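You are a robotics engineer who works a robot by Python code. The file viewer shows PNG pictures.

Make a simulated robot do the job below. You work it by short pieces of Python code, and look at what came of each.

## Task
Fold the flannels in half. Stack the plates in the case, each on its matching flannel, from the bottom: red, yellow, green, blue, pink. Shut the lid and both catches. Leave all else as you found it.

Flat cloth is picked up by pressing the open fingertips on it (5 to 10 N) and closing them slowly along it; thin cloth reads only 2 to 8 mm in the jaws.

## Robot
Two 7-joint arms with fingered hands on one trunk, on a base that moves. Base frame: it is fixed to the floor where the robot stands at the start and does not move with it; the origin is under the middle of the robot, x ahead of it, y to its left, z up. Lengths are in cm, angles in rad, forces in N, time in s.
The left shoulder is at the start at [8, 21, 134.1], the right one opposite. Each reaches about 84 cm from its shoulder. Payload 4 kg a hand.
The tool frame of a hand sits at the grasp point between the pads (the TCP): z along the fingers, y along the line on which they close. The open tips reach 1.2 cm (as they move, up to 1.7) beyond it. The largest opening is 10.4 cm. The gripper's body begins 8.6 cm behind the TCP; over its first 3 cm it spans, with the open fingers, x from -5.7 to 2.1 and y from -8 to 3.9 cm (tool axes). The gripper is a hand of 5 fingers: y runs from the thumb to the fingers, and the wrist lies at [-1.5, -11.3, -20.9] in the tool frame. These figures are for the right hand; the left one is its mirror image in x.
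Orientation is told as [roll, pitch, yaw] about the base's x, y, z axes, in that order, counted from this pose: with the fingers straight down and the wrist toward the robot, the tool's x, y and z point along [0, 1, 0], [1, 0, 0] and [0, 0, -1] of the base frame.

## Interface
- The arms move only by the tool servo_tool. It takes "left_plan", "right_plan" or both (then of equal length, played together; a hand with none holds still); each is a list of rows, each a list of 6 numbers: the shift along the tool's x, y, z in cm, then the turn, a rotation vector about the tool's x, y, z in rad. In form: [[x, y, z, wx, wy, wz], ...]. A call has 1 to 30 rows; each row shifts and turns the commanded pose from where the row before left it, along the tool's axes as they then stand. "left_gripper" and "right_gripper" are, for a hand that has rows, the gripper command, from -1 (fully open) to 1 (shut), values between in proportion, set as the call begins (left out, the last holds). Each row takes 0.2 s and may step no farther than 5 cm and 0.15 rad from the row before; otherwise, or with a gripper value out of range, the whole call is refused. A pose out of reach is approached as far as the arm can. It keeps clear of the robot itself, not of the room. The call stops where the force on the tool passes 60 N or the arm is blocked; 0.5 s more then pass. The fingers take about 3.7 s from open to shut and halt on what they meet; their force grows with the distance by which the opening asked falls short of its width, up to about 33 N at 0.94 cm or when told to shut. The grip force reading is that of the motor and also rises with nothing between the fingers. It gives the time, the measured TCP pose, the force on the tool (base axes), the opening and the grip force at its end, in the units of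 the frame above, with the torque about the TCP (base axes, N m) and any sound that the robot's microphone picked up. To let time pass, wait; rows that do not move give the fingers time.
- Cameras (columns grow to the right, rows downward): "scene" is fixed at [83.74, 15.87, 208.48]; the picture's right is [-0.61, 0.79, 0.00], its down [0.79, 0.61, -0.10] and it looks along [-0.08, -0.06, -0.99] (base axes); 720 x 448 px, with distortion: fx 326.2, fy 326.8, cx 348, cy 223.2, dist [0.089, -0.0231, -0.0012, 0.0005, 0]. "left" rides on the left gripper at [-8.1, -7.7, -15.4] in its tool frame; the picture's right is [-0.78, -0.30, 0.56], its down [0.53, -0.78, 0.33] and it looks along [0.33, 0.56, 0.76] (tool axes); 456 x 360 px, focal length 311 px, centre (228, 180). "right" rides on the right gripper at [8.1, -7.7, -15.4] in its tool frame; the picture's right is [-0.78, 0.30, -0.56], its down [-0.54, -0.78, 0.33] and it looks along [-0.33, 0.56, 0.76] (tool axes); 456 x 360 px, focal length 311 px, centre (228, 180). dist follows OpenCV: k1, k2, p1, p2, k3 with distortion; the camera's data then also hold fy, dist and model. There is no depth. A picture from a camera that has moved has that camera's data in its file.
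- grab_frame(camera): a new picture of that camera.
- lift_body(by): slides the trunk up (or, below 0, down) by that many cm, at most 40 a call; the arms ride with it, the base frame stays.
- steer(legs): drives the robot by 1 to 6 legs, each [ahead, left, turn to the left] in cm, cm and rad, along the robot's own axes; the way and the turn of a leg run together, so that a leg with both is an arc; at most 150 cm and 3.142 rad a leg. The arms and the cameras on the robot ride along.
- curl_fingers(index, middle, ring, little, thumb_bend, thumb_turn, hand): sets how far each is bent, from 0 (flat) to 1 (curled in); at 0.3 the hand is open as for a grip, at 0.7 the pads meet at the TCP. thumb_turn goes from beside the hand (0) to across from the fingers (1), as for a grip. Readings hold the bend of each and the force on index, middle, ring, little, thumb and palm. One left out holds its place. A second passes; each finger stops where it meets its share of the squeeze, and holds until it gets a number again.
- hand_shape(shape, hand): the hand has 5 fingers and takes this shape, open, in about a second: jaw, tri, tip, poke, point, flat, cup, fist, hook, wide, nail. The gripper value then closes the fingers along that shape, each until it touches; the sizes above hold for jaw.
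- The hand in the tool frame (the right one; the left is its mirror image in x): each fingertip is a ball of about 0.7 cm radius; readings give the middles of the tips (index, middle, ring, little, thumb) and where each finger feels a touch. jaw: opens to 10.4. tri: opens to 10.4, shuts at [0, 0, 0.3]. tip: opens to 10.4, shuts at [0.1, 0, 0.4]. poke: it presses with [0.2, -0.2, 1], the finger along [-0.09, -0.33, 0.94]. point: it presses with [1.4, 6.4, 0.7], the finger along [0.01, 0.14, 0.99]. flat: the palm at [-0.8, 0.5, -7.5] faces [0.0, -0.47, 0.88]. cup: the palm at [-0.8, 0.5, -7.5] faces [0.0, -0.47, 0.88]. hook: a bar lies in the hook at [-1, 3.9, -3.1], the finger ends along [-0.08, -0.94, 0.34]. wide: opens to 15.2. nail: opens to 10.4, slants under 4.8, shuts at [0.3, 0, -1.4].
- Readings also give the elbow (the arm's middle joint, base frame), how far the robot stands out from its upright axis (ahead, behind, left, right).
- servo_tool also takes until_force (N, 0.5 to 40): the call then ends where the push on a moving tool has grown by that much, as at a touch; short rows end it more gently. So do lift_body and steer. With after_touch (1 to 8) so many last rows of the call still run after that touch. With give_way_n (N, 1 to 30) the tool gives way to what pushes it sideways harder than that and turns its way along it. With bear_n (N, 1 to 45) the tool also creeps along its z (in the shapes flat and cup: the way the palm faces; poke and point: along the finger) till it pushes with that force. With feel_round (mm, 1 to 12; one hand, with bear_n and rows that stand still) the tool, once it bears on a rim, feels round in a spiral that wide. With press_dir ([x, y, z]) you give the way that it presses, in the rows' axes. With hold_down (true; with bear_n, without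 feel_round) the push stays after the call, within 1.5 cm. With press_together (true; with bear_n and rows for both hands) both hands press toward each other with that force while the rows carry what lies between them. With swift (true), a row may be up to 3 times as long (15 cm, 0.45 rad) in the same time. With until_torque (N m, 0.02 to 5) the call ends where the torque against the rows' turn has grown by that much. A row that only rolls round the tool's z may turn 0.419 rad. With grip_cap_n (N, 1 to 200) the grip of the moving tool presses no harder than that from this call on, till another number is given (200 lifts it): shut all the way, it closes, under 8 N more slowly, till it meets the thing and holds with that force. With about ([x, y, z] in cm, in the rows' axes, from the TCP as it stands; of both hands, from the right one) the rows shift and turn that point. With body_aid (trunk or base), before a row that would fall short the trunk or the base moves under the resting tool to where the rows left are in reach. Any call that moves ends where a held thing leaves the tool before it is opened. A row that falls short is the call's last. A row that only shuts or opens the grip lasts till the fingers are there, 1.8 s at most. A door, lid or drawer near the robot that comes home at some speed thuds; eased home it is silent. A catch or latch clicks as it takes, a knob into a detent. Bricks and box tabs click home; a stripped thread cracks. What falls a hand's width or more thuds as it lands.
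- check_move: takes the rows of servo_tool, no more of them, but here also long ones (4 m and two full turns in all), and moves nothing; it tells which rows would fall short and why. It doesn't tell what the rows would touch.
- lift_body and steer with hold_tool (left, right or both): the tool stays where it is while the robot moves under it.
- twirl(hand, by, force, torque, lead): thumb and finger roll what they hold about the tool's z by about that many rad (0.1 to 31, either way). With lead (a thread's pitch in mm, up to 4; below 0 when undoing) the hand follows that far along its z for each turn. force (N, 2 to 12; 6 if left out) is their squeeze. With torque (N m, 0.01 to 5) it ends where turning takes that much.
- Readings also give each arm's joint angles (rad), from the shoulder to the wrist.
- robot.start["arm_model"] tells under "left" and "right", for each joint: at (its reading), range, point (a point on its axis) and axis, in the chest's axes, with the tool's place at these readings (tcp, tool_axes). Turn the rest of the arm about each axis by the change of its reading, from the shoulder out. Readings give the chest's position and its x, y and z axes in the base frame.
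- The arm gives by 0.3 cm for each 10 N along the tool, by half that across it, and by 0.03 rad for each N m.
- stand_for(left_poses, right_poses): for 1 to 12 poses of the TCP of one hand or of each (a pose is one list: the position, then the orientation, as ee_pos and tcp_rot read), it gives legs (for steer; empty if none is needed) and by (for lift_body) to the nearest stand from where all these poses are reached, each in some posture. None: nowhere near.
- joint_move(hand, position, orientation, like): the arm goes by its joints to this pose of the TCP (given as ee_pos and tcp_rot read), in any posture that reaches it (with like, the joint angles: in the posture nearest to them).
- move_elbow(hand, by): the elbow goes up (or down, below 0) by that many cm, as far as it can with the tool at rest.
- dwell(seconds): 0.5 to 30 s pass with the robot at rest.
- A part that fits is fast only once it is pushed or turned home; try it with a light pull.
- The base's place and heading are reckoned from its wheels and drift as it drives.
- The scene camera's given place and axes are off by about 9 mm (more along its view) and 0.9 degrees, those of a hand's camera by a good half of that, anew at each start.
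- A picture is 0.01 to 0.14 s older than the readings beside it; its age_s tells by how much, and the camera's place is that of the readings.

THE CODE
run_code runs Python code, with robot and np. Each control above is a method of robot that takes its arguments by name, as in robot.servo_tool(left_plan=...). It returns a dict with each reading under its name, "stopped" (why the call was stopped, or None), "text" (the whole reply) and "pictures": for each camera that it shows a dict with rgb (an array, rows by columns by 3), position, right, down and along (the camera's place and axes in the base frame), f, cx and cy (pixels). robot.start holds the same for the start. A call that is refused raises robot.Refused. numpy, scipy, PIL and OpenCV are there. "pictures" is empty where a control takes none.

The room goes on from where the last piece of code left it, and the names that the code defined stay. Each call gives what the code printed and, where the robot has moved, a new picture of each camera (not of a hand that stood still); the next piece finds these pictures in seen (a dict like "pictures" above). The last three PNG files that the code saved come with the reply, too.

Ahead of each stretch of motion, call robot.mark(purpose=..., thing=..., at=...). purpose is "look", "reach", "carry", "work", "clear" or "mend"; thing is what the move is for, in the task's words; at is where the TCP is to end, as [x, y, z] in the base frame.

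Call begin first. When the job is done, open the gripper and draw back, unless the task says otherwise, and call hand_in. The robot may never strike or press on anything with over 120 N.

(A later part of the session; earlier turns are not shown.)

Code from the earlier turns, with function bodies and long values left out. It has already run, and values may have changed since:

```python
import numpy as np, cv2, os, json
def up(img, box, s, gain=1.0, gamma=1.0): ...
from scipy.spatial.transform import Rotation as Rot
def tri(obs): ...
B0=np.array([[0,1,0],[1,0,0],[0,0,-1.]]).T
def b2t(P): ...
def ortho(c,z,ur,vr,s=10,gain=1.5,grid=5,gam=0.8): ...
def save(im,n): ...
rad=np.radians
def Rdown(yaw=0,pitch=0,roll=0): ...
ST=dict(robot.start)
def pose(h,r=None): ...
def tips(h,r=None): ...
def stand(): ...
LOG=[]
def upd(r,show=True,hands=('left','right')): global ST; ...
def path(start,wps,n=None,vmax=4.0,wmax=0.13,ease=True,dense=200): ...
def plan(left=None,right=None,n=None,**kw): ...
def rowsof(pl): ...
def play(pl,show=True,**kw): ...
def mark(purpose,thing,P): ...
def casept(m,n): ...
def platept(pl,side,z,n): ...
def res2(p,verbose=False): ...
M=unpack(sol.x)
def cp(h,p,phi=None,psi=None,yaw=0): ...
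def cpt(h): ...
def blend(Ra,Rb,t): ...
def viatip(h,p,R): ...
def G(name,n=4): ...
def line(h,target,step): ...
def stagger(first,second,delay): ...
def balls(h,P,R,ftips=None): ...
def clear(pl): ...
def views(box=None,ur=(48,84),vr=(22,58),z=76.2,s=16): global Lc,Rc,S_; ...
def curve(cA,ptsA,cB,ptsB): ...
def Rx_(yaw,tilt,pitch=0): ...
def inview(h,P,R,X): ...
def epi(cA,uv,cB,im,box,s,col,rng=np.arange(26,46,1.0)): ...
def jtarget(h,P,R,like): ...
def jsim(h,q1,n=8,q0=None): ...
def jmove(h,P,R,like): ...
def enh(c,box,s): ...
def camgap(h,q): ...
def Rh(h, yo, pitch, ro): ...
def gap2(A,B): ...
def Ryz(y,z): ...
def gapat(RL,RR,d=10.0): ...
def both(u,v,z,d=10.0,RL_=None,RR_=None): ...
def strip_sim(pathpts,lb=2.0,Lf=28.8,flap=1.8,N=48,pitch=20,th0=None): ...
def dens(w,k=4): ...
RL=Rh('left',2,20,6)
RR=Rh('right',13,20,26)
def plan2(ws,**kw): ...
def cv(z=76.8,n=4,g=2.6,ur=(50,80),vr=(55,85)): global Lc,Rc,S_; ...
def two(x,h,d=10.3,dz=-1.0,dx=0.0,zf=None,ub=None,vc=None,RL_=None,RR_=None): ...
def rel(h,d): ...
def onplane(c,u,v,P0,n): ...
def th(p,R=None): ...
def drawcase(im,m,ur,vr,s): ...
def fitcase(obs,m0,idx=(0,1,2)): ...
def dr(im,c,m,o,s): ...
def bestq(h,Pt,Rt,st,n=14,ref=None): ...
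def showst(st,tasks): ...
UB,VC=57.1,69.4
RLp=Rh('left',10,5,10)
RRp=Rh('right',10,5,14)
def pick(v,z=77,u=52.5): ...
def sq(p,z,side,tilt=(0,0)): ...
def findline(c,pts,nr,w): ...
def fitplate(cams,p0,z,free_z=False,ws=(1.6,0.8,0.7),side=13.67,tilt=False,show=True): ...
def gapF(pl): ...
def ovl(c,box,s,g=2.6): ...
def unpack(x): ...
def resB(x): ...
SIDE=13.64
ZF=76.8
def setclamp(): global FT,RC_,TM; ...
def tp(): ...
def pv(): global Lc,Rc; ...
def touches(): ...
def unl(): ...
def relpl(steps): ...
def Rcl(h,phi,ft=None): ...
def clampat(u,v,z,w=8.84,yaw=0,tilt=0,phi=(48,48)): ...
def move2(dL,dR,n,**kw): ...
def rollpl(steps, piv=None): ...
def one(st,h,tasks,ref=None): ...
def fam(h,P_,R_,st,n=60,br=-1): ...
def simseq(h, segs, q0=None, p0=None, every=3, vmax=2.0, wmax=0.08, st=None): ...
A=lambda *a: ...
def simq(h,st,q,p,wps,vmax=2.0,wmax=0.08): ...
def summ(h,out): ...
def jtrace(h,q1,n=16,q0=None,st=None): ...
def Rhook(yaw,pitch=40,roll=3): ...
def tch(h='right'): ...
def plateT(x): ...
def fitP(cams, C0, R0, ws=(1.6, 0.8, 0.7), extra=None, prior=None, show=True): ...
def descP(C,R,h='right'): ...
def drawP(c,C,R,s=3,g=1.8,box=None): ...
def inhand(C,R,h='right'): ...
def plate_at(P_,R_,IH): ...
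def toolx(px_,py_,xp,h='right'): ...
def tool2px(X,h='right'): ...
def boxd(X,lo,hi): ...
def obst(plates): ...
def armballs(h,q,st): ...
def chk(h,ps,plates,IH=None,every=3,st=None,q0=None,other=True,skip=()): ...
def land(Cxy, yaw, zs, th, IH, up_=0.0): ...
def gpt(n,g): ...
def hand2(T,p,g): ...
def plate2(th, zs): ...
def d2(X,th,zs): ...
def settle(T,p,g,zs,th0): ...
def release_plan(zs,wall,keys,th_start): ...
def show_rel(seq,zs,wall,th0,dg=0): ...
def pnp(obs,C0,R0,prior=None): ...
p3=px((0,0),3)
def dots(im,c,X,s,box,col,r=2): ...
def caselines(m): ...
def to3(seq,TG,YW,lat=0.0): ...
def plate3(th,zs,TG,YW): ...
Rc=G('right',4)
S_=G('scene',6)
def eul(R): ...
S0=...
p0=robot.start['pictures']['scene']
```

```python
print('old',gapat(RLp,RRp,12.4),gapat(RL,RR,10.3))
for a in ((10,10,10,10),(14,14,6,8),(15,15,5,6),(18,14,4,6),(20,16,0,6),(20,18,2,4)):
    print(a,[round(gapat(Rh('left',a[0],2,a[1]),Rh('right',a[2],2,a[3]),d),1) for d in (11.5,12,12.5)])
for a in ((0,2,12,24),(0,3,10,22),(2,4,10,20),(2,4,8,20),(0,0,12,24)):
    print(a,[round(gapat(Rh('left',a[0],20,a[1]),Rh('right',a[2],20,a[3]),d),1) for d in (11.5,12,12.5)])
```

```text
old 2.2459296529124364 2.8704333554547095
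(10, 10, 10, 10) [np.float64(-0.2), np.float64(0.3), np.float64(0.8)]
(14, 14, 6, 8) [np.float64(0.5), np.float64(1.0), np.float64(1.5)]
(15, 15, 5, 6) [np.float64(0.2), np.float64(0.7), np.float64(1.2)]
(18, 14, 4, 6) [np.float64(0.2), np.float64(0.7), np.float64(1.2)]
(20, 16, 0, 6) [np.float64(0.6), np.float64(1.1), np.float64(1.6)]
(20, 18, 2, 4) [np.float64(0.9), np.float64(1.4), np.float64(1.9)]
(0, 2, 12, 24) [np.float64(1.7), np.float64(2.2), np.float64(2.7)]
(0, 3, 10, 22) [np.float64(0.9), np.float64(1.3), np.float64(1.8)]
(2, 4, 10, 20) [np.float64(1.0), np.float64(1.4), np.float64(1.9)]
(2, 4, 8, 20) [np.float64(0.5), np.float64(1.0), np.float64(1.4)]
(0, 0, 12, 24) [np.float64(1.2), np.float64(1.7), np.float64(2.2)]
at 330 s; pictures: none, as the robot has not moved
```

```python
RLp=Rh('left',16,2,14); RRp=Rh('right',6,2,8); RL=Rh('left',2,20,4); RR=Rh('right',10,20,21)
PLk=A(54.8,25.4,77.2); PRk=A(54.8,13.6,78.2)
P0,R0=pose('right')
wR=[(P0+[0,0,5],R0),(A(63,60,91),Rdown(70,12,-3)),(A(58,36,91),blend(Rdown(88,11),RRp,0.65)),(A(55.3,17,86),RRp),(PRk+[0,0,5],RRp)]
wL=[(A(60,66,104),blend(pose('left')[1],RLp,0.35)),(A(56.5,42,93),blend(pose('left')[1],RLp,0.85)),(A(55,28,86),RLp),(PLk+[0,0,5],RLp)]
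DD=11.8
def two(x,h,d=None,dz=0.0,dx=0.0,zf=None,ub=None,vc=None,RL_=None,RR_=None):
    zf=ZF if zf is None else zf; ub=UB if ub is None else ub; vc=VC if vc is None else vc; d=DD if d is None else d
    return (np.array([ub+x-dx/2,vc+d/2,zf+h-dz/2]),RL if RL_ is None else RL_),(np.array([ub+x+dx/2,vc-d/2,zf+h+dz/2]),RR if RR_ is None else RR_)
UB=58;VC=70.3;ZF=78.65
for zt in (127,):
  for i,(h,w,Pk,Rk_) in enumerate((('left',wL,PLk,RLp),('right',wR,PRk,RRp))):
    print(h)
    lay=[two(x_,h_)[i] for x_,h_ in ((0,31),(0,25),(7,21),(13,16),(12,11),(6,6),(3,2))]
    q,p=simseq(h,[(113,w+[(Pk,Rk_),(Pk+[2,0,8],Rk_)]),(zt,[(Pk+[3,8,30],blend(Rk_,lay[0][1],0.5))]+lay)],every=6,vmax=3,wmax=0.1)
```

```text
left
trunk 113
   0 tcp [ 62  73 108] el [32 73 88] wr [ 40  75 117] q [ 0.7  0.6 -0.2  2.2  0.7 -1.5 -0.1] dq0.07 
   6 tcp [ 58  57 100] el [33 69 87] wr [ 41  64 115] q [ 0.4  0.5 -0.5  2.3  0.5 -1.7  0.2] dq0.06 
  12 tcp [56 41 93] el [35 65 87] wr [ 44  50 111] q [ 0.   0.5 -0.7  2.1  0.2 -1.7  0.6] dq0.06 
  18 tcp [55 26 84] el [37 59 87] wr [ 45  36 103] q [-0.4  0.6 -0.8  1.7  0.1 -1.5  0.9] dq0.08 
  23 tcp [57 25 85] el [38 59 88] wr [ 47  35 105] q [-0.4  0.7 -0.8  1.7  0.1 -1.5  0.9] dq0.07 
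trunk 127
   0 tcp [ 57  27 102] el [ 39  59 103] wr [ 46  36 121] q [-0.3  0.7 -0.8  1.7  0.1 -1.6  0.9] dq0.08 
   6 tcp [ 58  43 108] el [ 36  65 101] wr [ 43  49 126] q [ 0.   0.6 -0.8  2.1  0.1 -1.8  0.7] dq0.09 
  12 tcp [ 58  60 109] el [29 69 99] wr [ 42  65 126] q [ 0.5  0.4 -0.5  2.3  0.4 -1.7  0.1] dq0.09 
  18 tcp [ 58  76 108] el [26 70 99] wr [ 40  80 123] q [ 0.9  0.4 -0.3  2.1  0.8 -1.6 -0.3] dq0.08 
  24 tcp [70 76 97] el [27 69 99] wr [ 52  80 112] q [ 0.7  0.4 -0.4  1.6  0.7 -1.1 -0.5] dq0.11 
  30 tcp [63 76 83] el [21 62 97] wr [45 80 99] q [ 0.9  0.1 -0.4  1.5  0.8 -0.9 -1. ] dq0.12 
  31 tcp [61 76 81] el [20 61 97] wr [43 80 96] q [ 0.9  0.  -0.3  1.5  0.9 -0.9 -1.1] dq0.12 
right
trunk 113
   0 tcp [65 66 82] el [51 25 95] wr [ 66  50 101] q [-0.1  1.  -0.9  1.   1.2 -1.  -0.6] dq0.05 
   6 tcp [61 54 91] el [49 17 92] wr [ 55  40 109] q [ 0.2  0.8 -1.   1.8  0.7 -1.3  0.2] dq0.11 
  12 tcp [58 37 91] el [38 11 86] wr [ 49  26 110] q [ 0.7  0.5 -1.   2.2  0.6 -1.7  0.2] dq0.09 
  18 tcp [56 20 87] el [27 17 83] wr [ 44  13 107] q [ 1.3  0.1 -0.8  2.4  0.5 -1.8 -0.2] dq0.09 
  24 tcp [56 14 83] el [26 20 83] wr [ 45   8 103] q [ 1.5  0.  -0.7  2.2  0.5 -1.7 -0.4] dq0.16 
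  25 tcp [57 14 86] el [27 15 83] wr [ 45   8 106] q [ 1.4  0.2 -0.8  2.2  0.6 -1.8 -0.2] dq0.17 
trunk 127
   0 tcp [ 57  15 103] el [28 13 98] wr [ 45   9 122] q [ 1.4  0.3 -0.8  2.3  0.7 -1.8 -0.1] dq0.12 
   6 tcp [ 58  31 109] el [34 11 99] wr [ 44  21 126] q [ 0.9  0.4 -1.   2.5  0.4 -1.7  0.5] dq0.12 
  12 tcp [ 58  49 109] el [ 46  17 104] wr [ 43  38 125] q [ 0.2  0.7 -1.1  2.2  0.  -1.7  1.1] dq0.11 
  18 tcp [ 58  64 108] el [ 49  27 107] wr [ 43  53 122] q [-0.3  0.9 -1.1  1.7 -0.1 -1.5  1.4] dq0.07 
  24 tcp [70 64 97] el [ 48  24 106] wr [ 54  53 111] q [-0.1  0.8 -1.1  1.3 -0.1 -1.   1.4] dq0.10 
  30 tcp [63 64 83] el [ 42  23 101] wr [47 53 97] q [-0.2  0.6 -1.2  1.1 -0.5 -0.9  1.8] dq0.08 
  31 tcp [61 64 81] el [ 41  24 101] wr [46 53 95] q [-0.3  0.5 -1.2  1.1 -0.6 -0.8  1.9] dq0.09
at 330 s; pictures: none, as the robot has not moved
```

```python
wR=[(P0+[0,0,5],R0),(A(63.5,60,90),Rdown(72,11,-2)),(A(58,36,90),blend(Rdown(88,11),RRp,0.65)),(A(55.3,17,86),RRp),(PRk+[0,0,5],RRp)]
pr=path(pose('right'),wR,vmax=3.6,wmax=0.12); pl_=path(pose('left'),wL,vmax=3.8,wmax=0.12); print(len(pr),len(pl_))
pl_=path(pose('left'),wL,n=len(pr)-3,vmax=4.5,wmax=0.12)
pl=stagger(('right',pr),('left',pl_),len(pr)-len(pl_)); print(clear(pl))
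ONSH={'green':(80.72,46.61),'pink':(80.8,9.37),'yellow':(80.62,-7.8),'blue':(81.33,-26.49)}
q=chk('right',pl['right'],ONSH,None,every=5,other=False); q=chk('left',pl['left'],ONSH,None,every=5,other=False)
print(robot.check_move(**rowsof(pl))['text'][:300])
```

```text
20 18
[16.8 14.9 13.2 12.2 11.8 12.  11.   9.9  9.   8.2  7.4  6.3  5.2  4.3  3.2  2.2  1.2  0.6  0.9  1.1]
 0 [65.4 65.7 80.7] q [-0.2  1.  -0.9  1.   1.2 -1.  -0.7] dq0.02  hand 1.4 cR#11 
 5 [62.5 56.4 90. ] q [ 0.2  0.9 -1.   1.6  0.7 -1.2  0. ] dq0.14  hand 8.1 cR#8 
10 [58.7 39.7 90. ] q [ 0.6  0.5 -1.   2.2  0.6 -1.6  0.2] dq0.11  hand 8.7 table#18 
15 [56.1 22.8 88. ] q [ 1.2  0.2 -0.9  2.4  0.5 -1.8 -0.1] dq0.11  hand 10.5 table#11 
19 [54.8 13.6 83.2] q [ 1.5 -0.  -0.7  2.3  0.5 -1.8 -0.5] dq0.06  hand 5.7 table#8 
 0 [ 62.9  75.2 109.6] q [ 0.7  0.6 -0.2  2.2  0.7 -1.4 -0.1] dq0.02  hand 7.1 side#2 
 5 [ 60.7  68.7 105.5] q [ 0.6  0.6 -0.3  2.3  0.7 -1.6 -0. ] dq0.09  hand 11.2 side#2 
10 [57.7 51.7 97.3] q [ 0.3  0.5 -0.6  2.3  0.3 -1.8  0.3] dq0.09  hand 10.8 k1#11 
15 [55.6 34.2 89.7] q [-0.2  0.6 -0.8  2.   0.1 -1.7  0.7] dq0.09  hand 7.9 k1#18 
19 [54.8 25.4 82.2] q [-0.4  0.6 -0.8  1.7  0.1 -1.4  0.9] dq0.04  hand 4.7 table#11 
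every row is in reach
left fingertips at the last pose, as now bent (base frame): [[63.9, 0.6, 82.4], [64.9, 2.0, 81.9], [61.2, 8.4, 87.0], [61.9, 9.5, 87.4], [54.9, 8.4, 81.9]]
right fingertips at the last pose, as now bent (base frame): [[60.3, -6.3, 83.2], [59.8, -8.0, 82.9], [54.1, -9.1, 88.5],
at 330 s; pictures: scene
```

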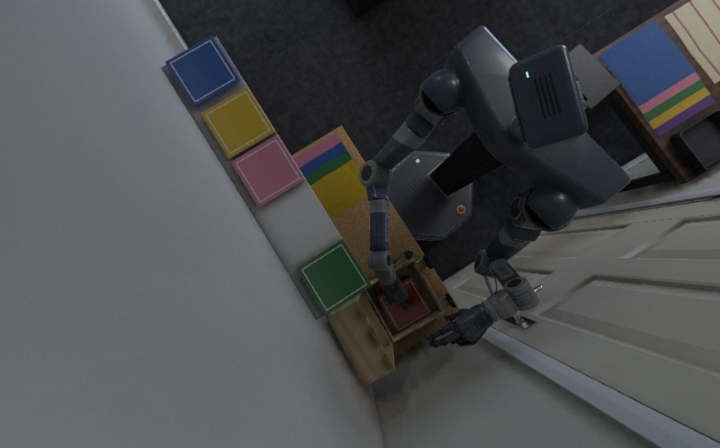

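```python
wL=[(A(60,66,104),blend(pose('left')[1],RLp,0.35)),(A(56.5,43,93),blend(pose('left')[1],RLp,0.85)),(A(55,30,86),RLp),(PLk+[0,0,5],RLp)]
pl_=path(pose('left'),wL,n=len(pr)-2,vmax=4.5,wmax=0.12); pl=stagger(('right',pr),('left',pl_),len(pr)-len(pl_)); print(clear(pl))
mark('reach','yellow flannel',(PLk+PRk)/2)
r=play(pl,left_gripper=0.15,right_gripper=0.15)
print(tips('left')[[0,1,4]],tips('right')[[0,1,4]])
Rc=G('right',6);Lc=G('left',6);S_=G('scene',6)
save(np.hstack([ortho(c,76.9,(46,70),(2,32),18,2.0) for c in (Lc,Rc)]),'a.png'); save(up(Lc['rgb'],(0,0,456,360),3,2.0,0.8),'b.png'); save(up(Rc['rgb'],(0,0,456,360),3,2.0,0.8),'c.png')
x2=fitplate([S_],(65.4,71.75,rad(-2.3)),78.65,side=SIDE,ws=(1.0,0.8,0.7))
```

```text
[16.8 14.9 12.5 10.9 10.1  9.3  8.2  7.3  6.6  6.2  6.1  5.3  4.5  3.6  2.9  2.2  1.6  1.3  1.2  1.1]
t 335.1 stopped None stand [ 16.81  39.08   8.35 112.94]
  | left joints allow a turn about the tool's z of: [3.665, -1.047]
  | right joints allow a turn about the tool's z of: [1.047, -3.665]
  | stops so far: 2, the hardest at 64 N
  right tcp [55.01 13.61 83.33] F [-0.38 -0.13  0.4 ] gap 4.2 ff [0.0, 0.0, 0.1, 0.1, 0.1, 0.0] el [25.95 21.23 83.  ] q [ 1.42 -0.03 -0.64  2.28  0.53 -1.77 -0.47]
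  left tcp [54.9  25.29 82.32] F [ 0.44 -1.22  0.2 ] gap 4.33 ff [0.1, 0.1, 0.0, 0.0, 0.0, 0.0] el [36.09 59.21 86.6 ] q [-0.36  0.55 -0.83  1.7   0.05 -1.44  0.92]
[[57.45 23.59 82.26]
 [57.94 25.23 82.  ]
 [52.01 26.03 81.92]] [[57.72 14.82 83.03]
 [58.03 13.13 82.89]
 [52.07 13.26 82.94]]
plate u 65.44 v 71.71 yaw -2.35 z 78.65 tilt 0.0 0.0 n/side [20 17 17 20] med res 0.027
at 335 s; pictures: scene, right, left, a.png, b.png, c.png
```

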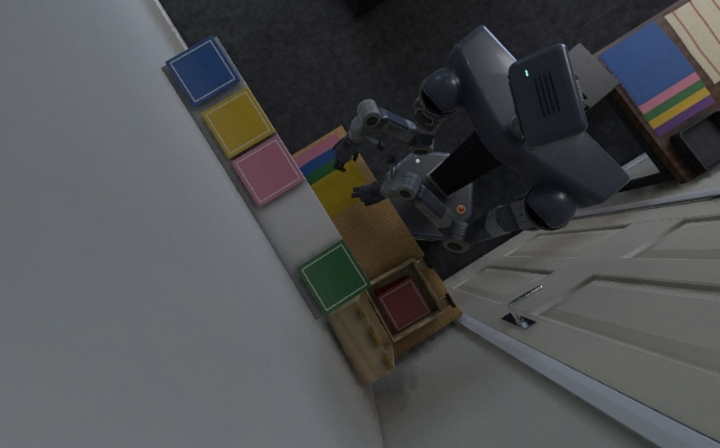

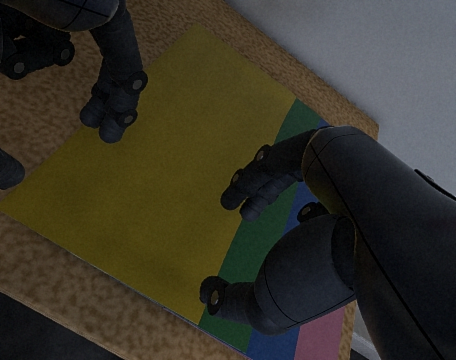

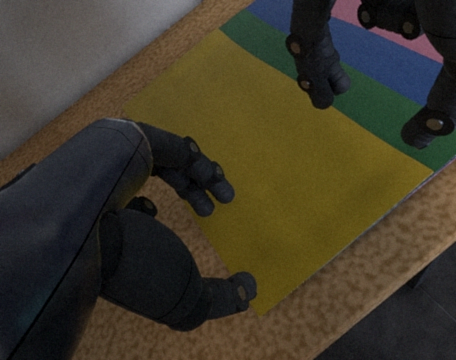

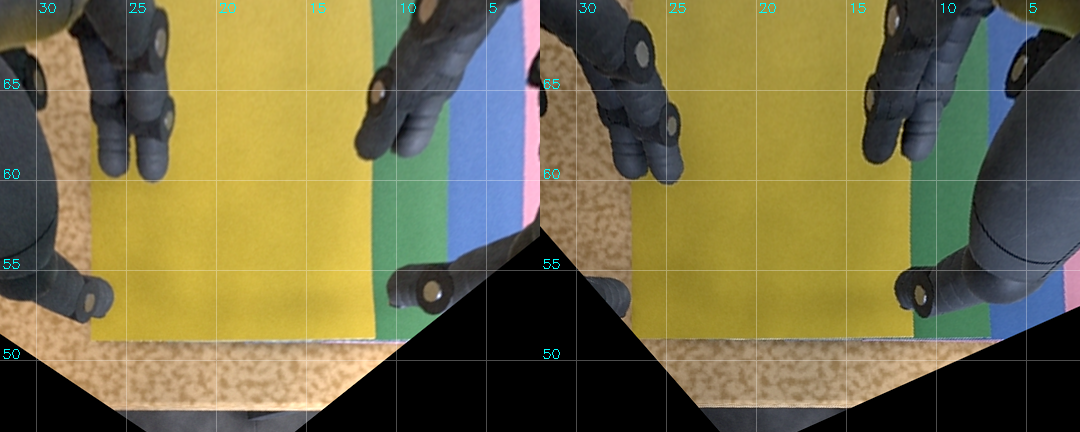

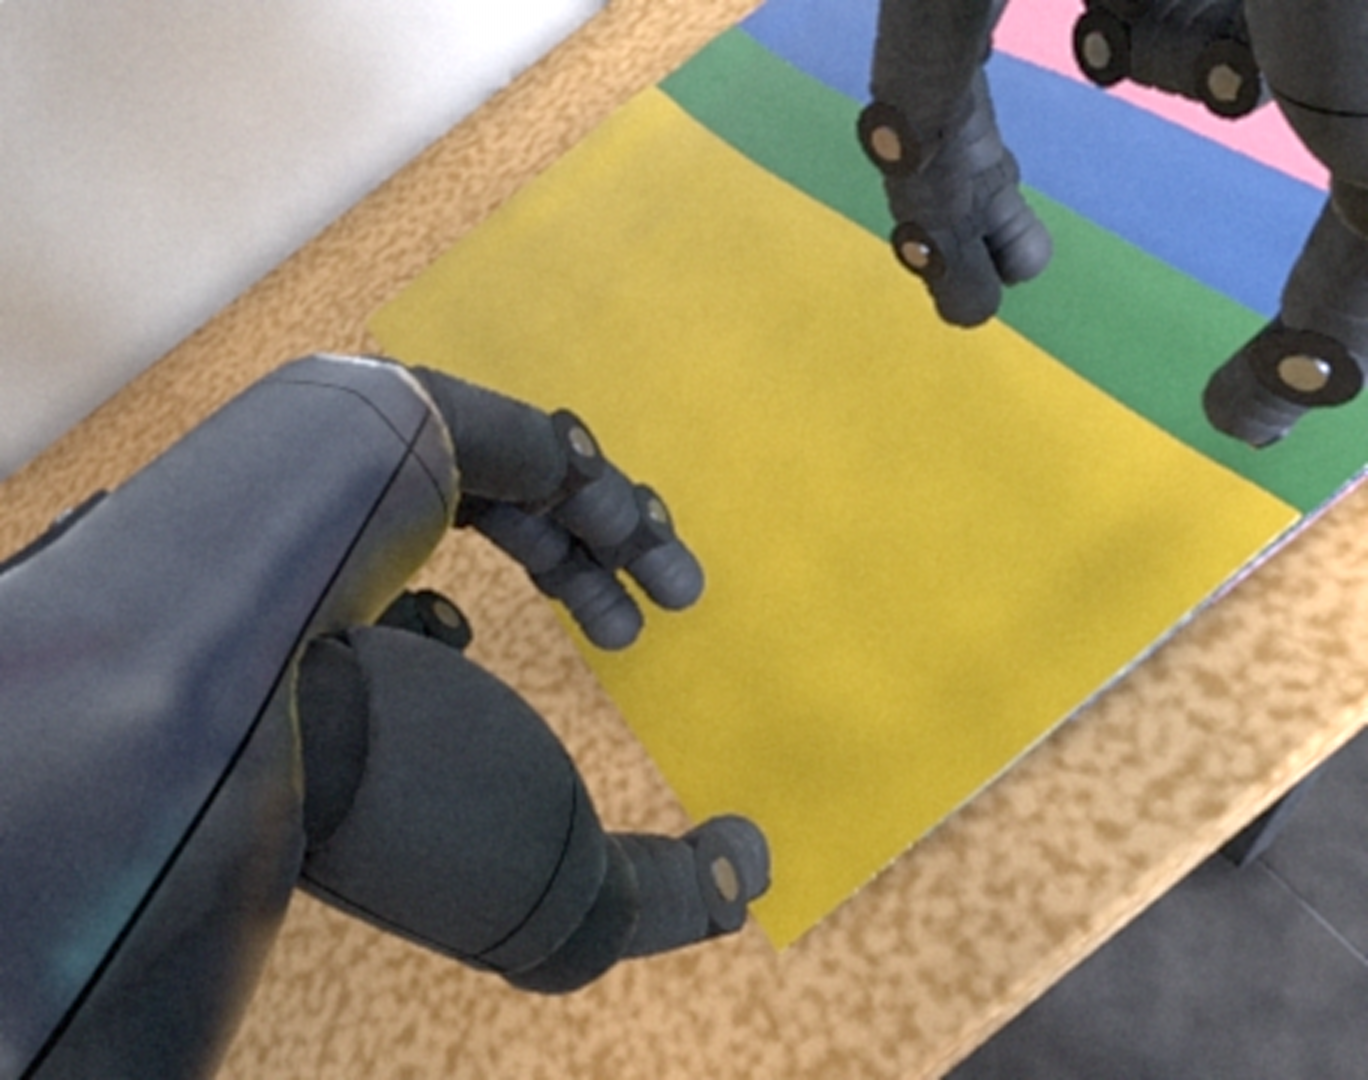

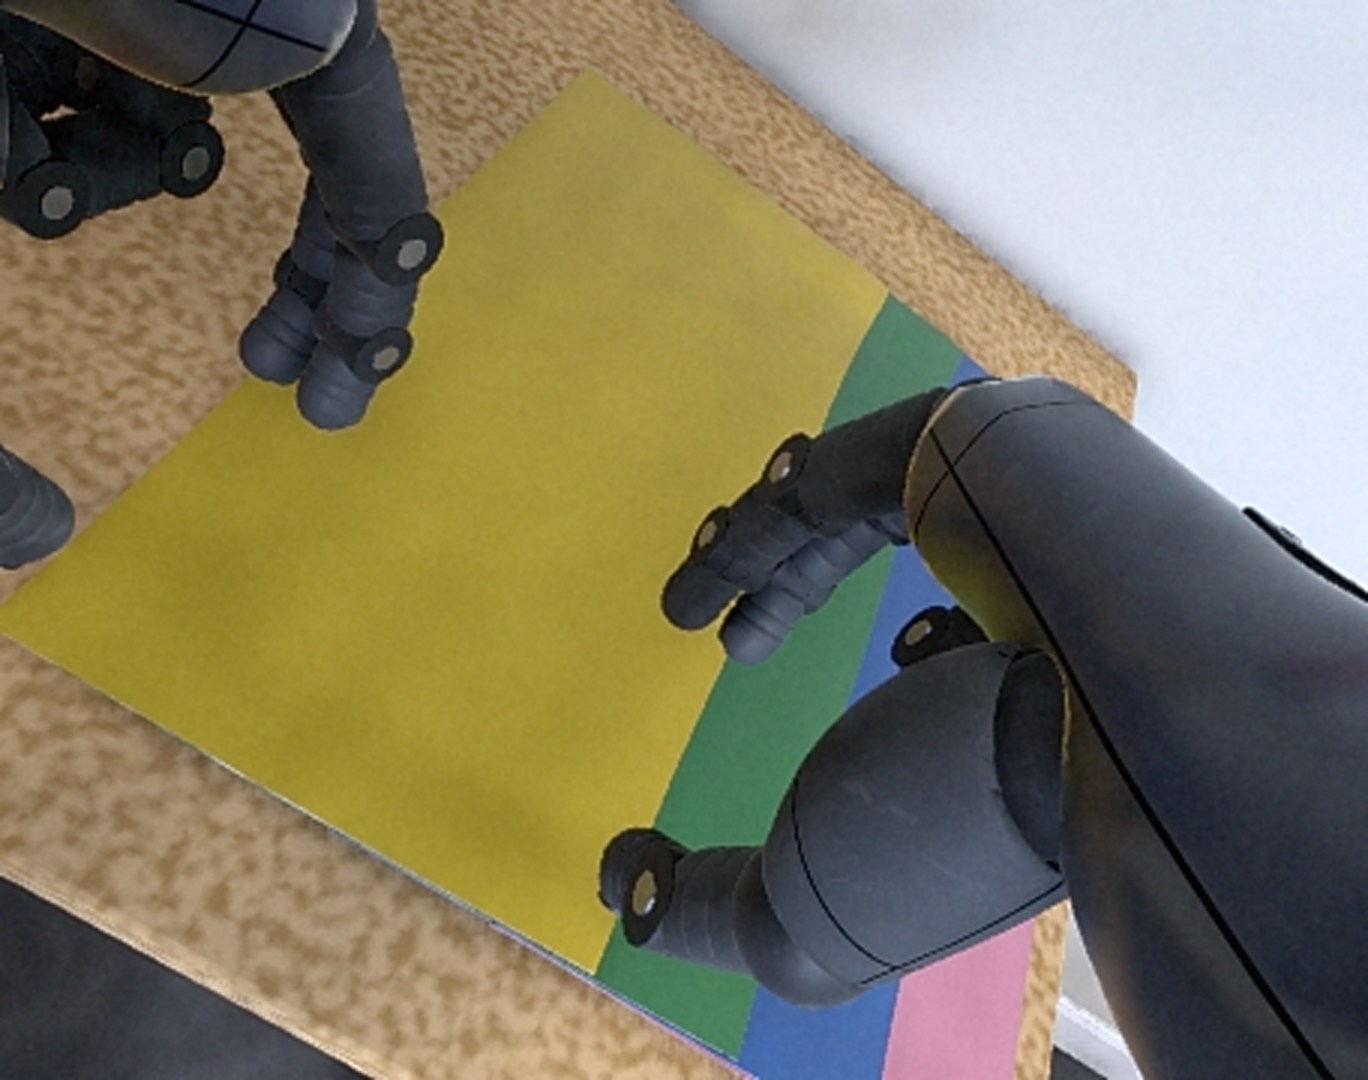

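```python
for nm,a,b in (('near right',(1298,516),(594,973)),('far right',(657,87),(889,293)),('far left',(366,328),(588,68)),('green far right',(738,28),(963,354))):
    P_,e=tri([(Lc,*p3(*a)),(Rc,*p3(*b))]); print(nm,b2t(P_),e)
S0={}
for i,r_ in enumerate(LOG[:45]):
    S0={**S0,**r_}
    if i in (7,8,9,10,11,12,22,23,24,36,37,38,42,43): print(i,np.round(pose('left',S0)[0],2),np.round(b2t(S0['left_wrist_force']),1),S0['left_finger forces'],S0['left_finger_force'],S0['left_shape'],np.round(tips('left',S0)[[0,1,4],2],2),[l for l in r_['text'].split('\n') if 'bear' in l or 'push' in l][:2])
```

```text
near right [51.28 11.29 76.94] [array([-0.6, -0.4]), array([-0.3,  0.7])]
far right [80.3  11.49 77.5 ] [array([-0.5, -0.5]), array([-0.3,  0.6])]
far left [82.85 27.28 75.51] [array([-0.6, -0.5]), array([-0.3,  0.7])]
green far right [80.35  7.25 77.31] [array([-0.5, -0.6]), array([-0.4,  0.7])]
7 [64.17 31.03 86.01] [ 0.1 -2.   1.7] [0.0, 0.1, 0.0, 0.0, 0.0, 0.0] 0.3 jaw [85.63 85.64 85.68] []
8 [67.99 29.84 78.48] [ 0.7 -2.2  0.8] [0.1, 0.0, 0.0, 0.0, 0.0, 0.1] 0.0 jaw [78.11 78.11 78.14] []
9 [68.06 29.84 77.24] [ 0.3 -2.2  1.2] [0.0, 0.1, 0.0, 0.1, 0.0, 0.1] 0.1 jaw [76.86 76.88 76.98] []
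10 [68.07 29.83 77.21] [ 0.1 -1.8  4.6] [0.0, 0.1, 0.1, 0.0, 0.0, 0.0] 0.2 jaw [76.84 76.85 76.95] []
11 [68.07 29.93 77.14] [ 0.9 -0.8  4.7] [0.0, 0.0, 0.0, 0.0, 0.0, 0.0] 33.5 jaw [76.82 77.4  77.26] []
12 [63.14 41.58 95.43] [-0.3 -1.4  0.7] [0.0, 0.1, 0.0, 0.0, 0.0, 0.0] 33.0 jaw [94.98 95.65 95.77] []
22 [68.52 45.17 77.41] [ 1.3 -1.6  0.5] [0.0, 0.1, 0.0, 0.0, 0.0, 0.0] 7.7 tip [76.93 82.16 77.16] []
23 [68.59 45.16 77.23] [-1.8 -0.6  6.9] [0.8, 0.0, 0.0, 0.0, 0.0, 0.1] 0.0 tip [76.79 81.95 76.89] []
24 [68.83 45.06 77.27] [ 2.1 -1.8  5.5] [0.0, 0.1, 0.0, 0.0, 0.1, 0.0] 13.8 tip [76.9  83.21 77.09] []
36 [58.83 42.09 78.84] [ 1.  -1.8  1.4] [0.0, 0.0, 0.1, 0.0, 0.0, 0.0] 0.0 tri [78.48 78.51 78.55] []
37 [58.84 42.09 77.68] [ 0.8 -4.   0.3] [0.0, 0.1, 0.1, 0.1, 0.0, 0.0] 0.0 tri [77.3  77.36 77.38] []
38 [58.78 42.03 77.69] [-0.3 -3.   3.7] [0.0, 0.0, 0.1, 0.1, 0.0, 0.0] 33.0 tri [77.32 77.16 77.29] []
42 [60.67 37.89 77.89] [-0.4 -2.8  2.7] [0.0, 0.0, 0.0, 0.0, 0.1, 0.0] 0.0 tri [77.38 77.49 77.67] []
43 [60.67 37.89 77.94] [-0.1 -3.   3.3] [0.0, 0.1, 0.0, 0.0, 0.0, 0.0] 33.3 tri [77.52 77.56 77.63] []
at 335 s; pictures: none, as the robot has not moved
```

```python
PLk=A(54.85,25.2,77.2); PRk=A(54.95,13.3,77.88)
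F0={h:b2t(ST[h+'_wrist_force']) for h in ('left','right')}
pl=plan(left=[(PLk,RLp)],right=[(PRk,RRp)],vmax=1.3); print(clear(pl))
r=play(pl)
for h in ('left','right'): print(h,tips(h)[[0,1,4]].tolist(),'dF',b2t(ST[h+'_wrist_force'])-F0[h])
Rc=G('right',6);Lc=G('left',6)
save(up(Lc['rgb'],(0,0,456,360),3,2.0,0.8),'b.png'); save(up(Rc['rgb'],(0,0,456,360),3,2.0,0.8),'c.png')
```

```text
[1.  1.  1.1 1.1 1.1 1.2 1.2]
t 336.7 stopped None stand [ 16.81  39.08   8.35 112.95]
  | left joints allow a turn about the tool's z of: [3.491, -1.396]
  | right joints allow a turn about the tool's z of: [1.571, -3.665]
  | stops so far: 2, the hardest at 64 N
  left tcp [54.83 25.28 77.37] F [ 1.4  -3.32  4.4 ] gap 4.35 ff [0.1, 0.1, 0.0, 0.0, 0.1, 0.1] el [33.49 60.17 85.3 ] q [-0.33  0.44 -0.86  1.63 -0.01 -1.28  0.91]
  right tcp [54.95 13.36 77.91] F [-0.12 -0.26  0.3 ] gap 4.2 ff [0.1, 0.0, 0.0, 0.1, 0.0, 0.0] el [24.78 26.98 84.1 ] q [ 1.48 -0.22 -0.61  2.18  0.46 -1.6  -0.71]
left [[57.373345660416675, 23.58279153210857, 77.309405971118], [57.871097058612996, 25.226188230519917, 77.0440932551689], [51.932551081616424, 26.026724198961663, 76.97051443804868]] dF [ 0.96 -2.1   4.2 ]
right [[57.670532872657056, 14.546525912627066, 77.62281154017832], [57.96802807892676, 12.860242483627477, 77.49457426272774], [52.01429742906126, 13.043231926833442, 77.50488020894109]] dF [ 0.26 -0.12 -0.1 ]
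at 337 s; pictures: scene, right, left, b.png, c.png
```

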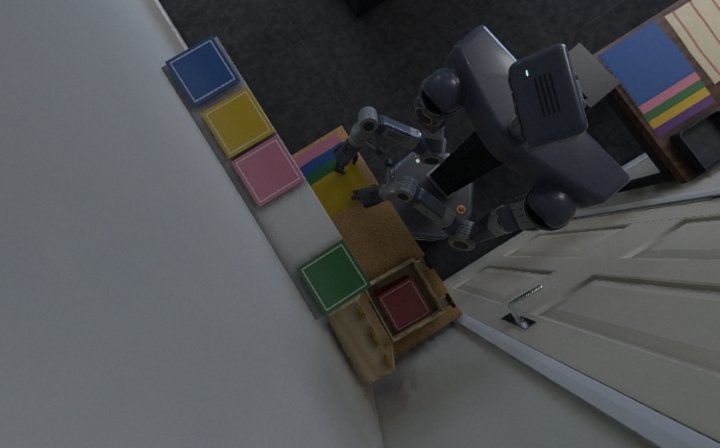

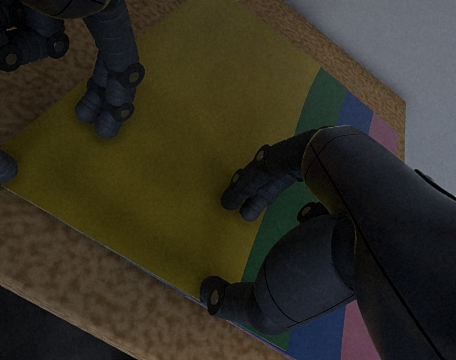

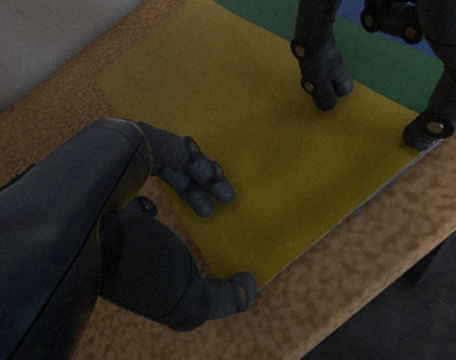

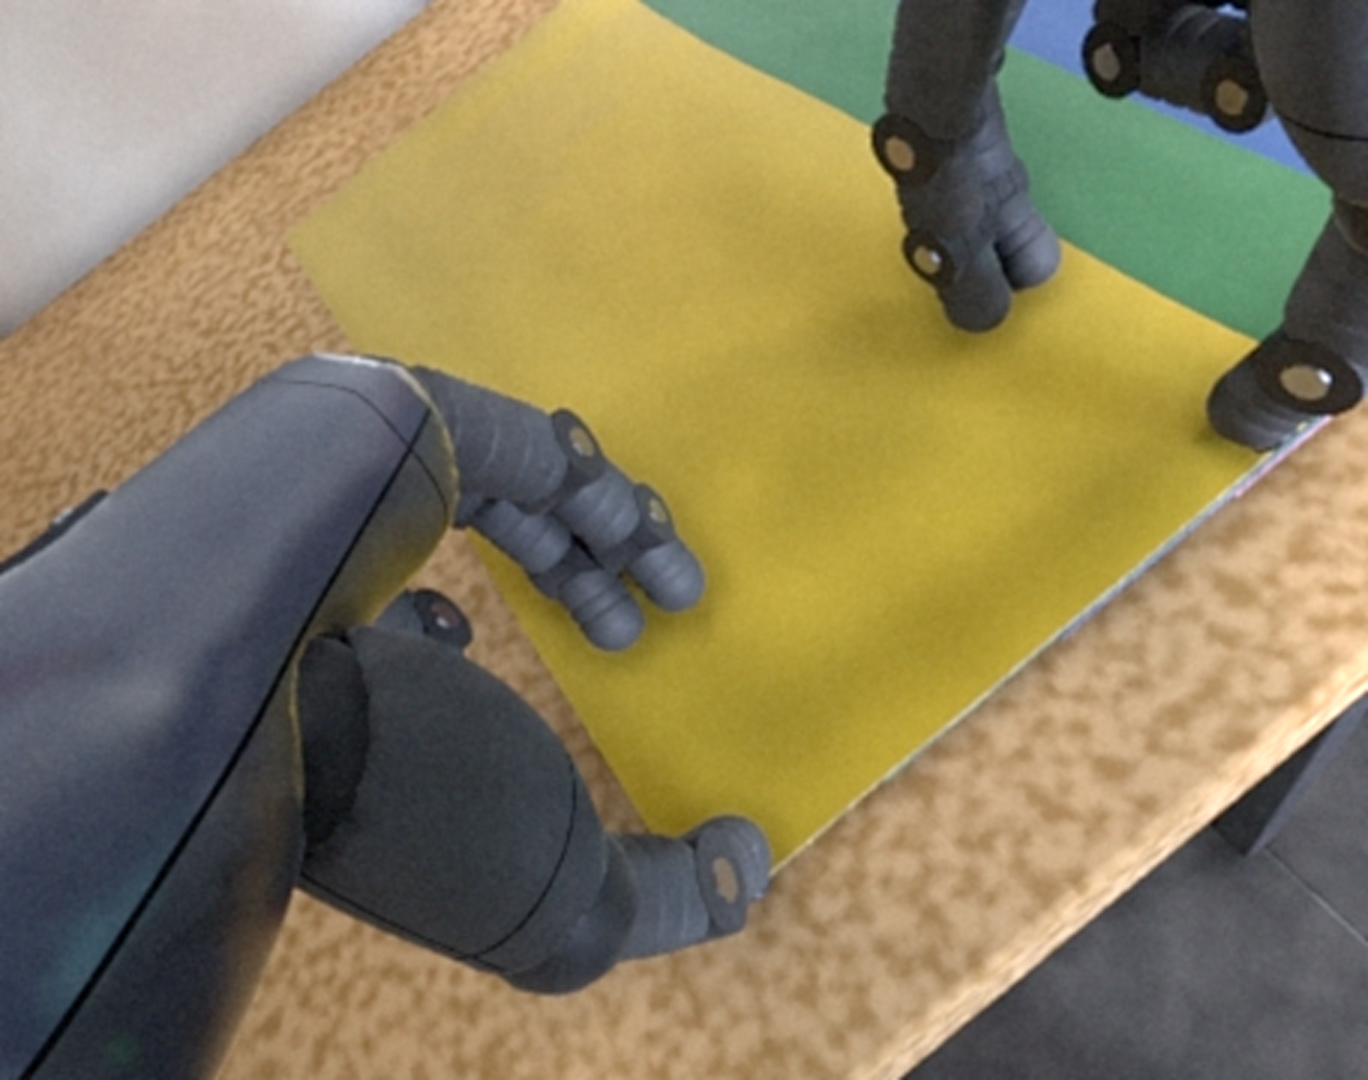

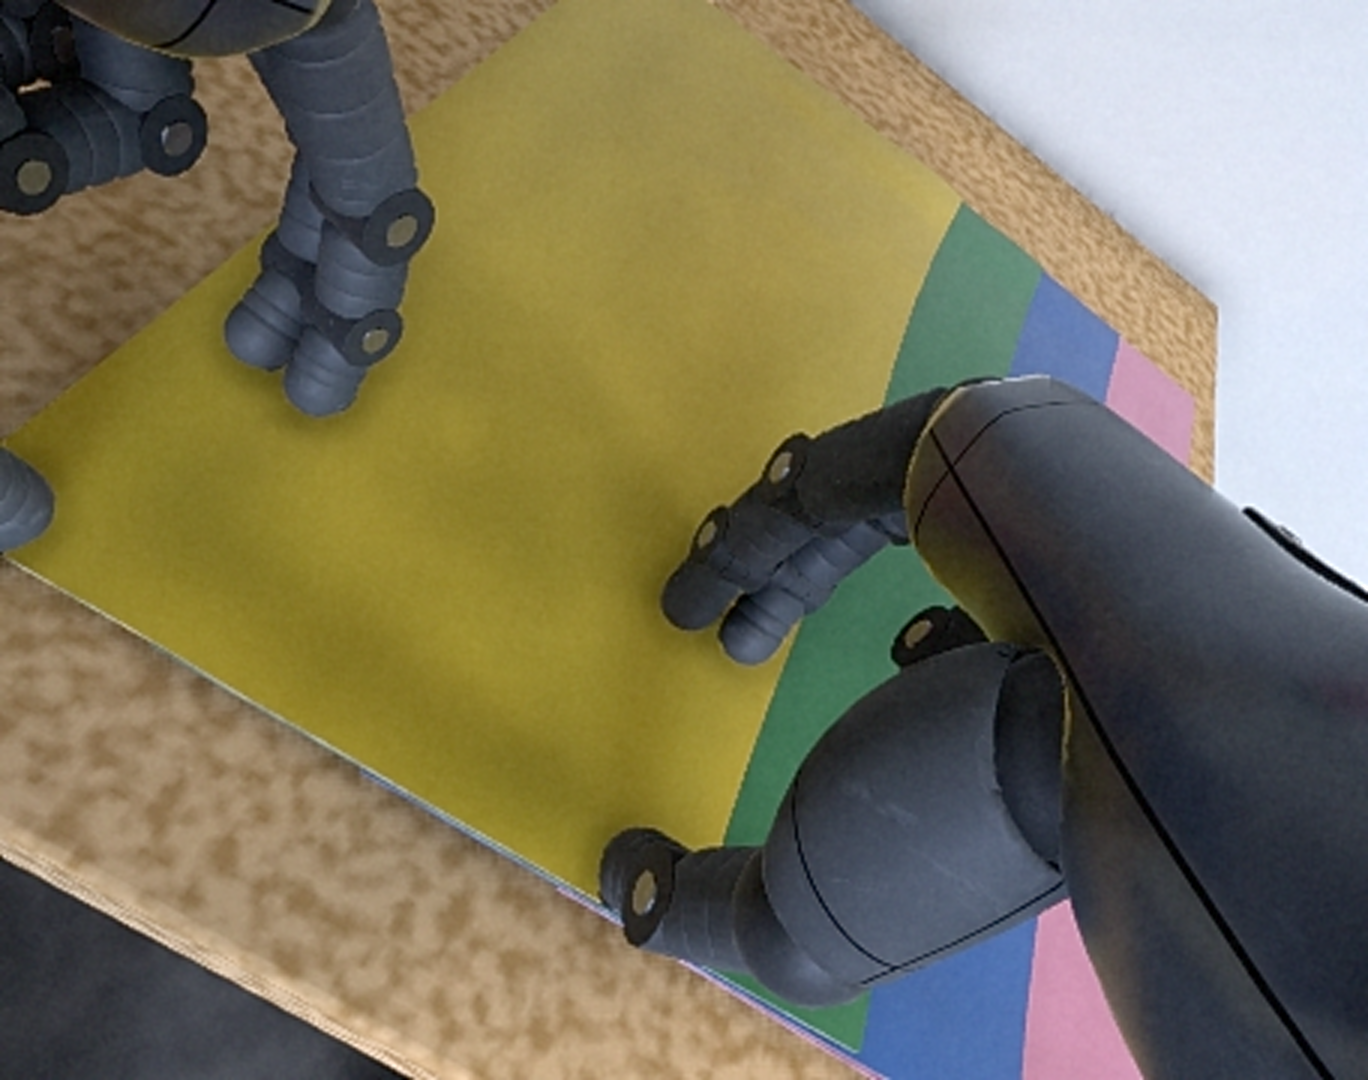

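```python
def nudge(dL=None,dR=None,pL=0,pR=0,n=1,**kw):
    pl={}
    for h,d,p in (('left',dL,pL),('right',dR,pR)):
        if d is None: continue
        P_,R_=pose(h); pl[h]=[(P_+A(*d)*(i+1)/n,R_@Rot.from_rotvec([-rad(p)*(i+1)/n,0,0]).as_matrix()) for i in range(n)]
    return play(pl,**kw)
# sign check of the pitch turn
Rt=RRp@Rot.from_rotvec([-rad(-2),0,0]).as_matrix(); print(eul(RRp),eul(Rt))
r=nudge((0,0,-0.08),(0,0,-0.27),-2.5,-1.5,n=2,show=False)
for h in ('left','right'): print(h,np.round(tips(h)[[0,1,4]],2).tolist(),'dF',b2t(ST[h+'_wrist_force'])-F0[h],ST[h+'_ft_torque'])
```

```text
[ 6 -2  8] [6 0 8]
left [[57.45, 23.58, 77.29], [57.87, 25.25, 76.8], [52.03, 26.09, 77.13]] dF [-0.77 -0.81  6.1 ] [0.63, -0.26, 0.27]
right [[57.63, 14.54, 77.27], [57.88, 12.87, 77.2], [51.98, 13.03, 77.28]] dF [1.68 1.24 2.8 ] [-0.17, 0.27, 0.18]
at 338 s; pictures: scene
```

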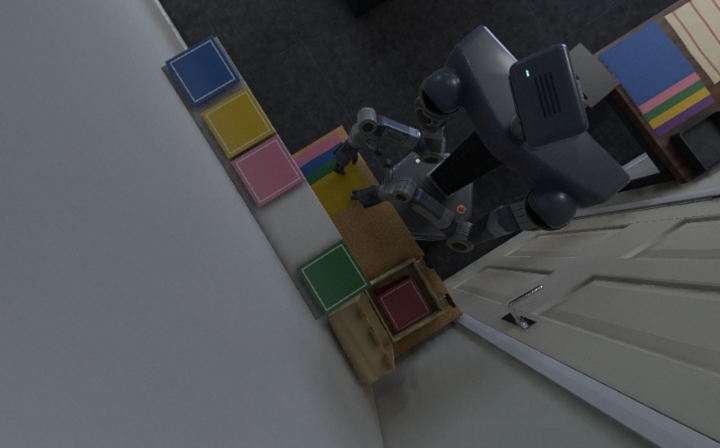

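```python
Z=[[0,0,0,0,0,0]]
r=upd(robot.servo_tool(left_plan=Z*2,right_plan=Z*2,left_gripper=1.0,right_gripper=1.0,grip_cap_n=14))
for h in ('left','right'): print(h,np.round(tips(h)[[0,1,4]],2).tolist(),'dF',b2t(ST[h+'_wrist_force'])-F0[h],ST[h+'_finger_force'])
Rc=G('right',4);Lc=G('left',4)
save(np.hstack([up(Lc['rgb'],(0,0,456,360),2,2.0,0.8),up(Rc['rgb'],(0,0,456,360),2,2.0,0.8)]),'a.png')
if min(ST['left_finger_force'],ST['right_finger_force'])>8:
    mark('carry','yellow flannel',A(58,70.3,104))
    r=move2((1,0,4),(1,0,4),4)
    Rc=G('right',6);Lc=G('left',6)
    save(up(Lc['rgb'],(0,0,456,360),3,2.0,0.8),'b.png'); save(up(Rc['rgb'],(0,0,456,360),3,2.0,0.8),'c.png')
```

```text
t 343.7 stopped None stand [ 16.81  39.08   8.35 112.95]
  | left joints allow a turn about the tool's z of: [3.491, -1.396]
  | right joints allow a turn about the tool's z of: [1.396, -3.665]
  | stops so far: 2, the hardest at 64 N
  left tcp [55.08 25.17 77.57] F [ 4.18 -4.56  7.2 ] gap 0.0 ff [0.1, 0.1, 0.1, 0.0, 0.0, 0.1] el [34.6  60.05 85.8 ] q [-0.32  0.48 -0.87  1.61  0.04 -1.3   0.91]
  right tcp [54.94 13.36 77.59] F [1.14 2.75 1.7 ] gap 0.13 ff [0.1, 0.0, 0.0, 0.0, 0.0, 0.0] el [24.76 26.44 83.9 ] q [ 1.47 -0.21 -0.62  2.16  0.44 -1.61 -0.69]
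left [[54.73, 24.22, 77.48], [56.02, 25.61, 76.87], [55.17, 25.19, 77.33]] dF [ 3.74 -3.33  7.  ] 13.7
right [[55.09, 14.32, 77.28], [56.36, 12.68, 77.24], [54.05, 13.31, 77.23]] dF [1.52 2.88 1.3 ] 13.8
t 349.2 stopped None stand [ 16.81  39.08   8.35 112.95]
  | left joints allow a turn about the tool's z of: [3.491, -1.047]
  | right joints allow a turn about the tool's z of: [1.222, -3.665]
  | stops so far: 2, the hardest at 64 N
  left tcp [55.88 25.22 81.17] F [-0.48 -2.51 -1.7 ] gap 0.0 ff [0.1, 0.0, 0.0, 0.1, 0.1, 0.0] el [36.81 59.27 87.  ] q [-0.35  0.57 -0.83  1.64  0.11 -1.41  0.89]
  right tcp [55.92 13.34 81.51] F [-0.76  1.53 -0.6 ] gap 0.11 ff [0.0, 0.1, 0.0, 0.0, 0.0, 0.0] el [25.81 21.6  83.1 ] q [ 1.43 -0.04 -0.68  2.22  0.48 -1.71 -0.49]
at 349 s; pictures: scene, right, left, a.png, b.png, c.png
```

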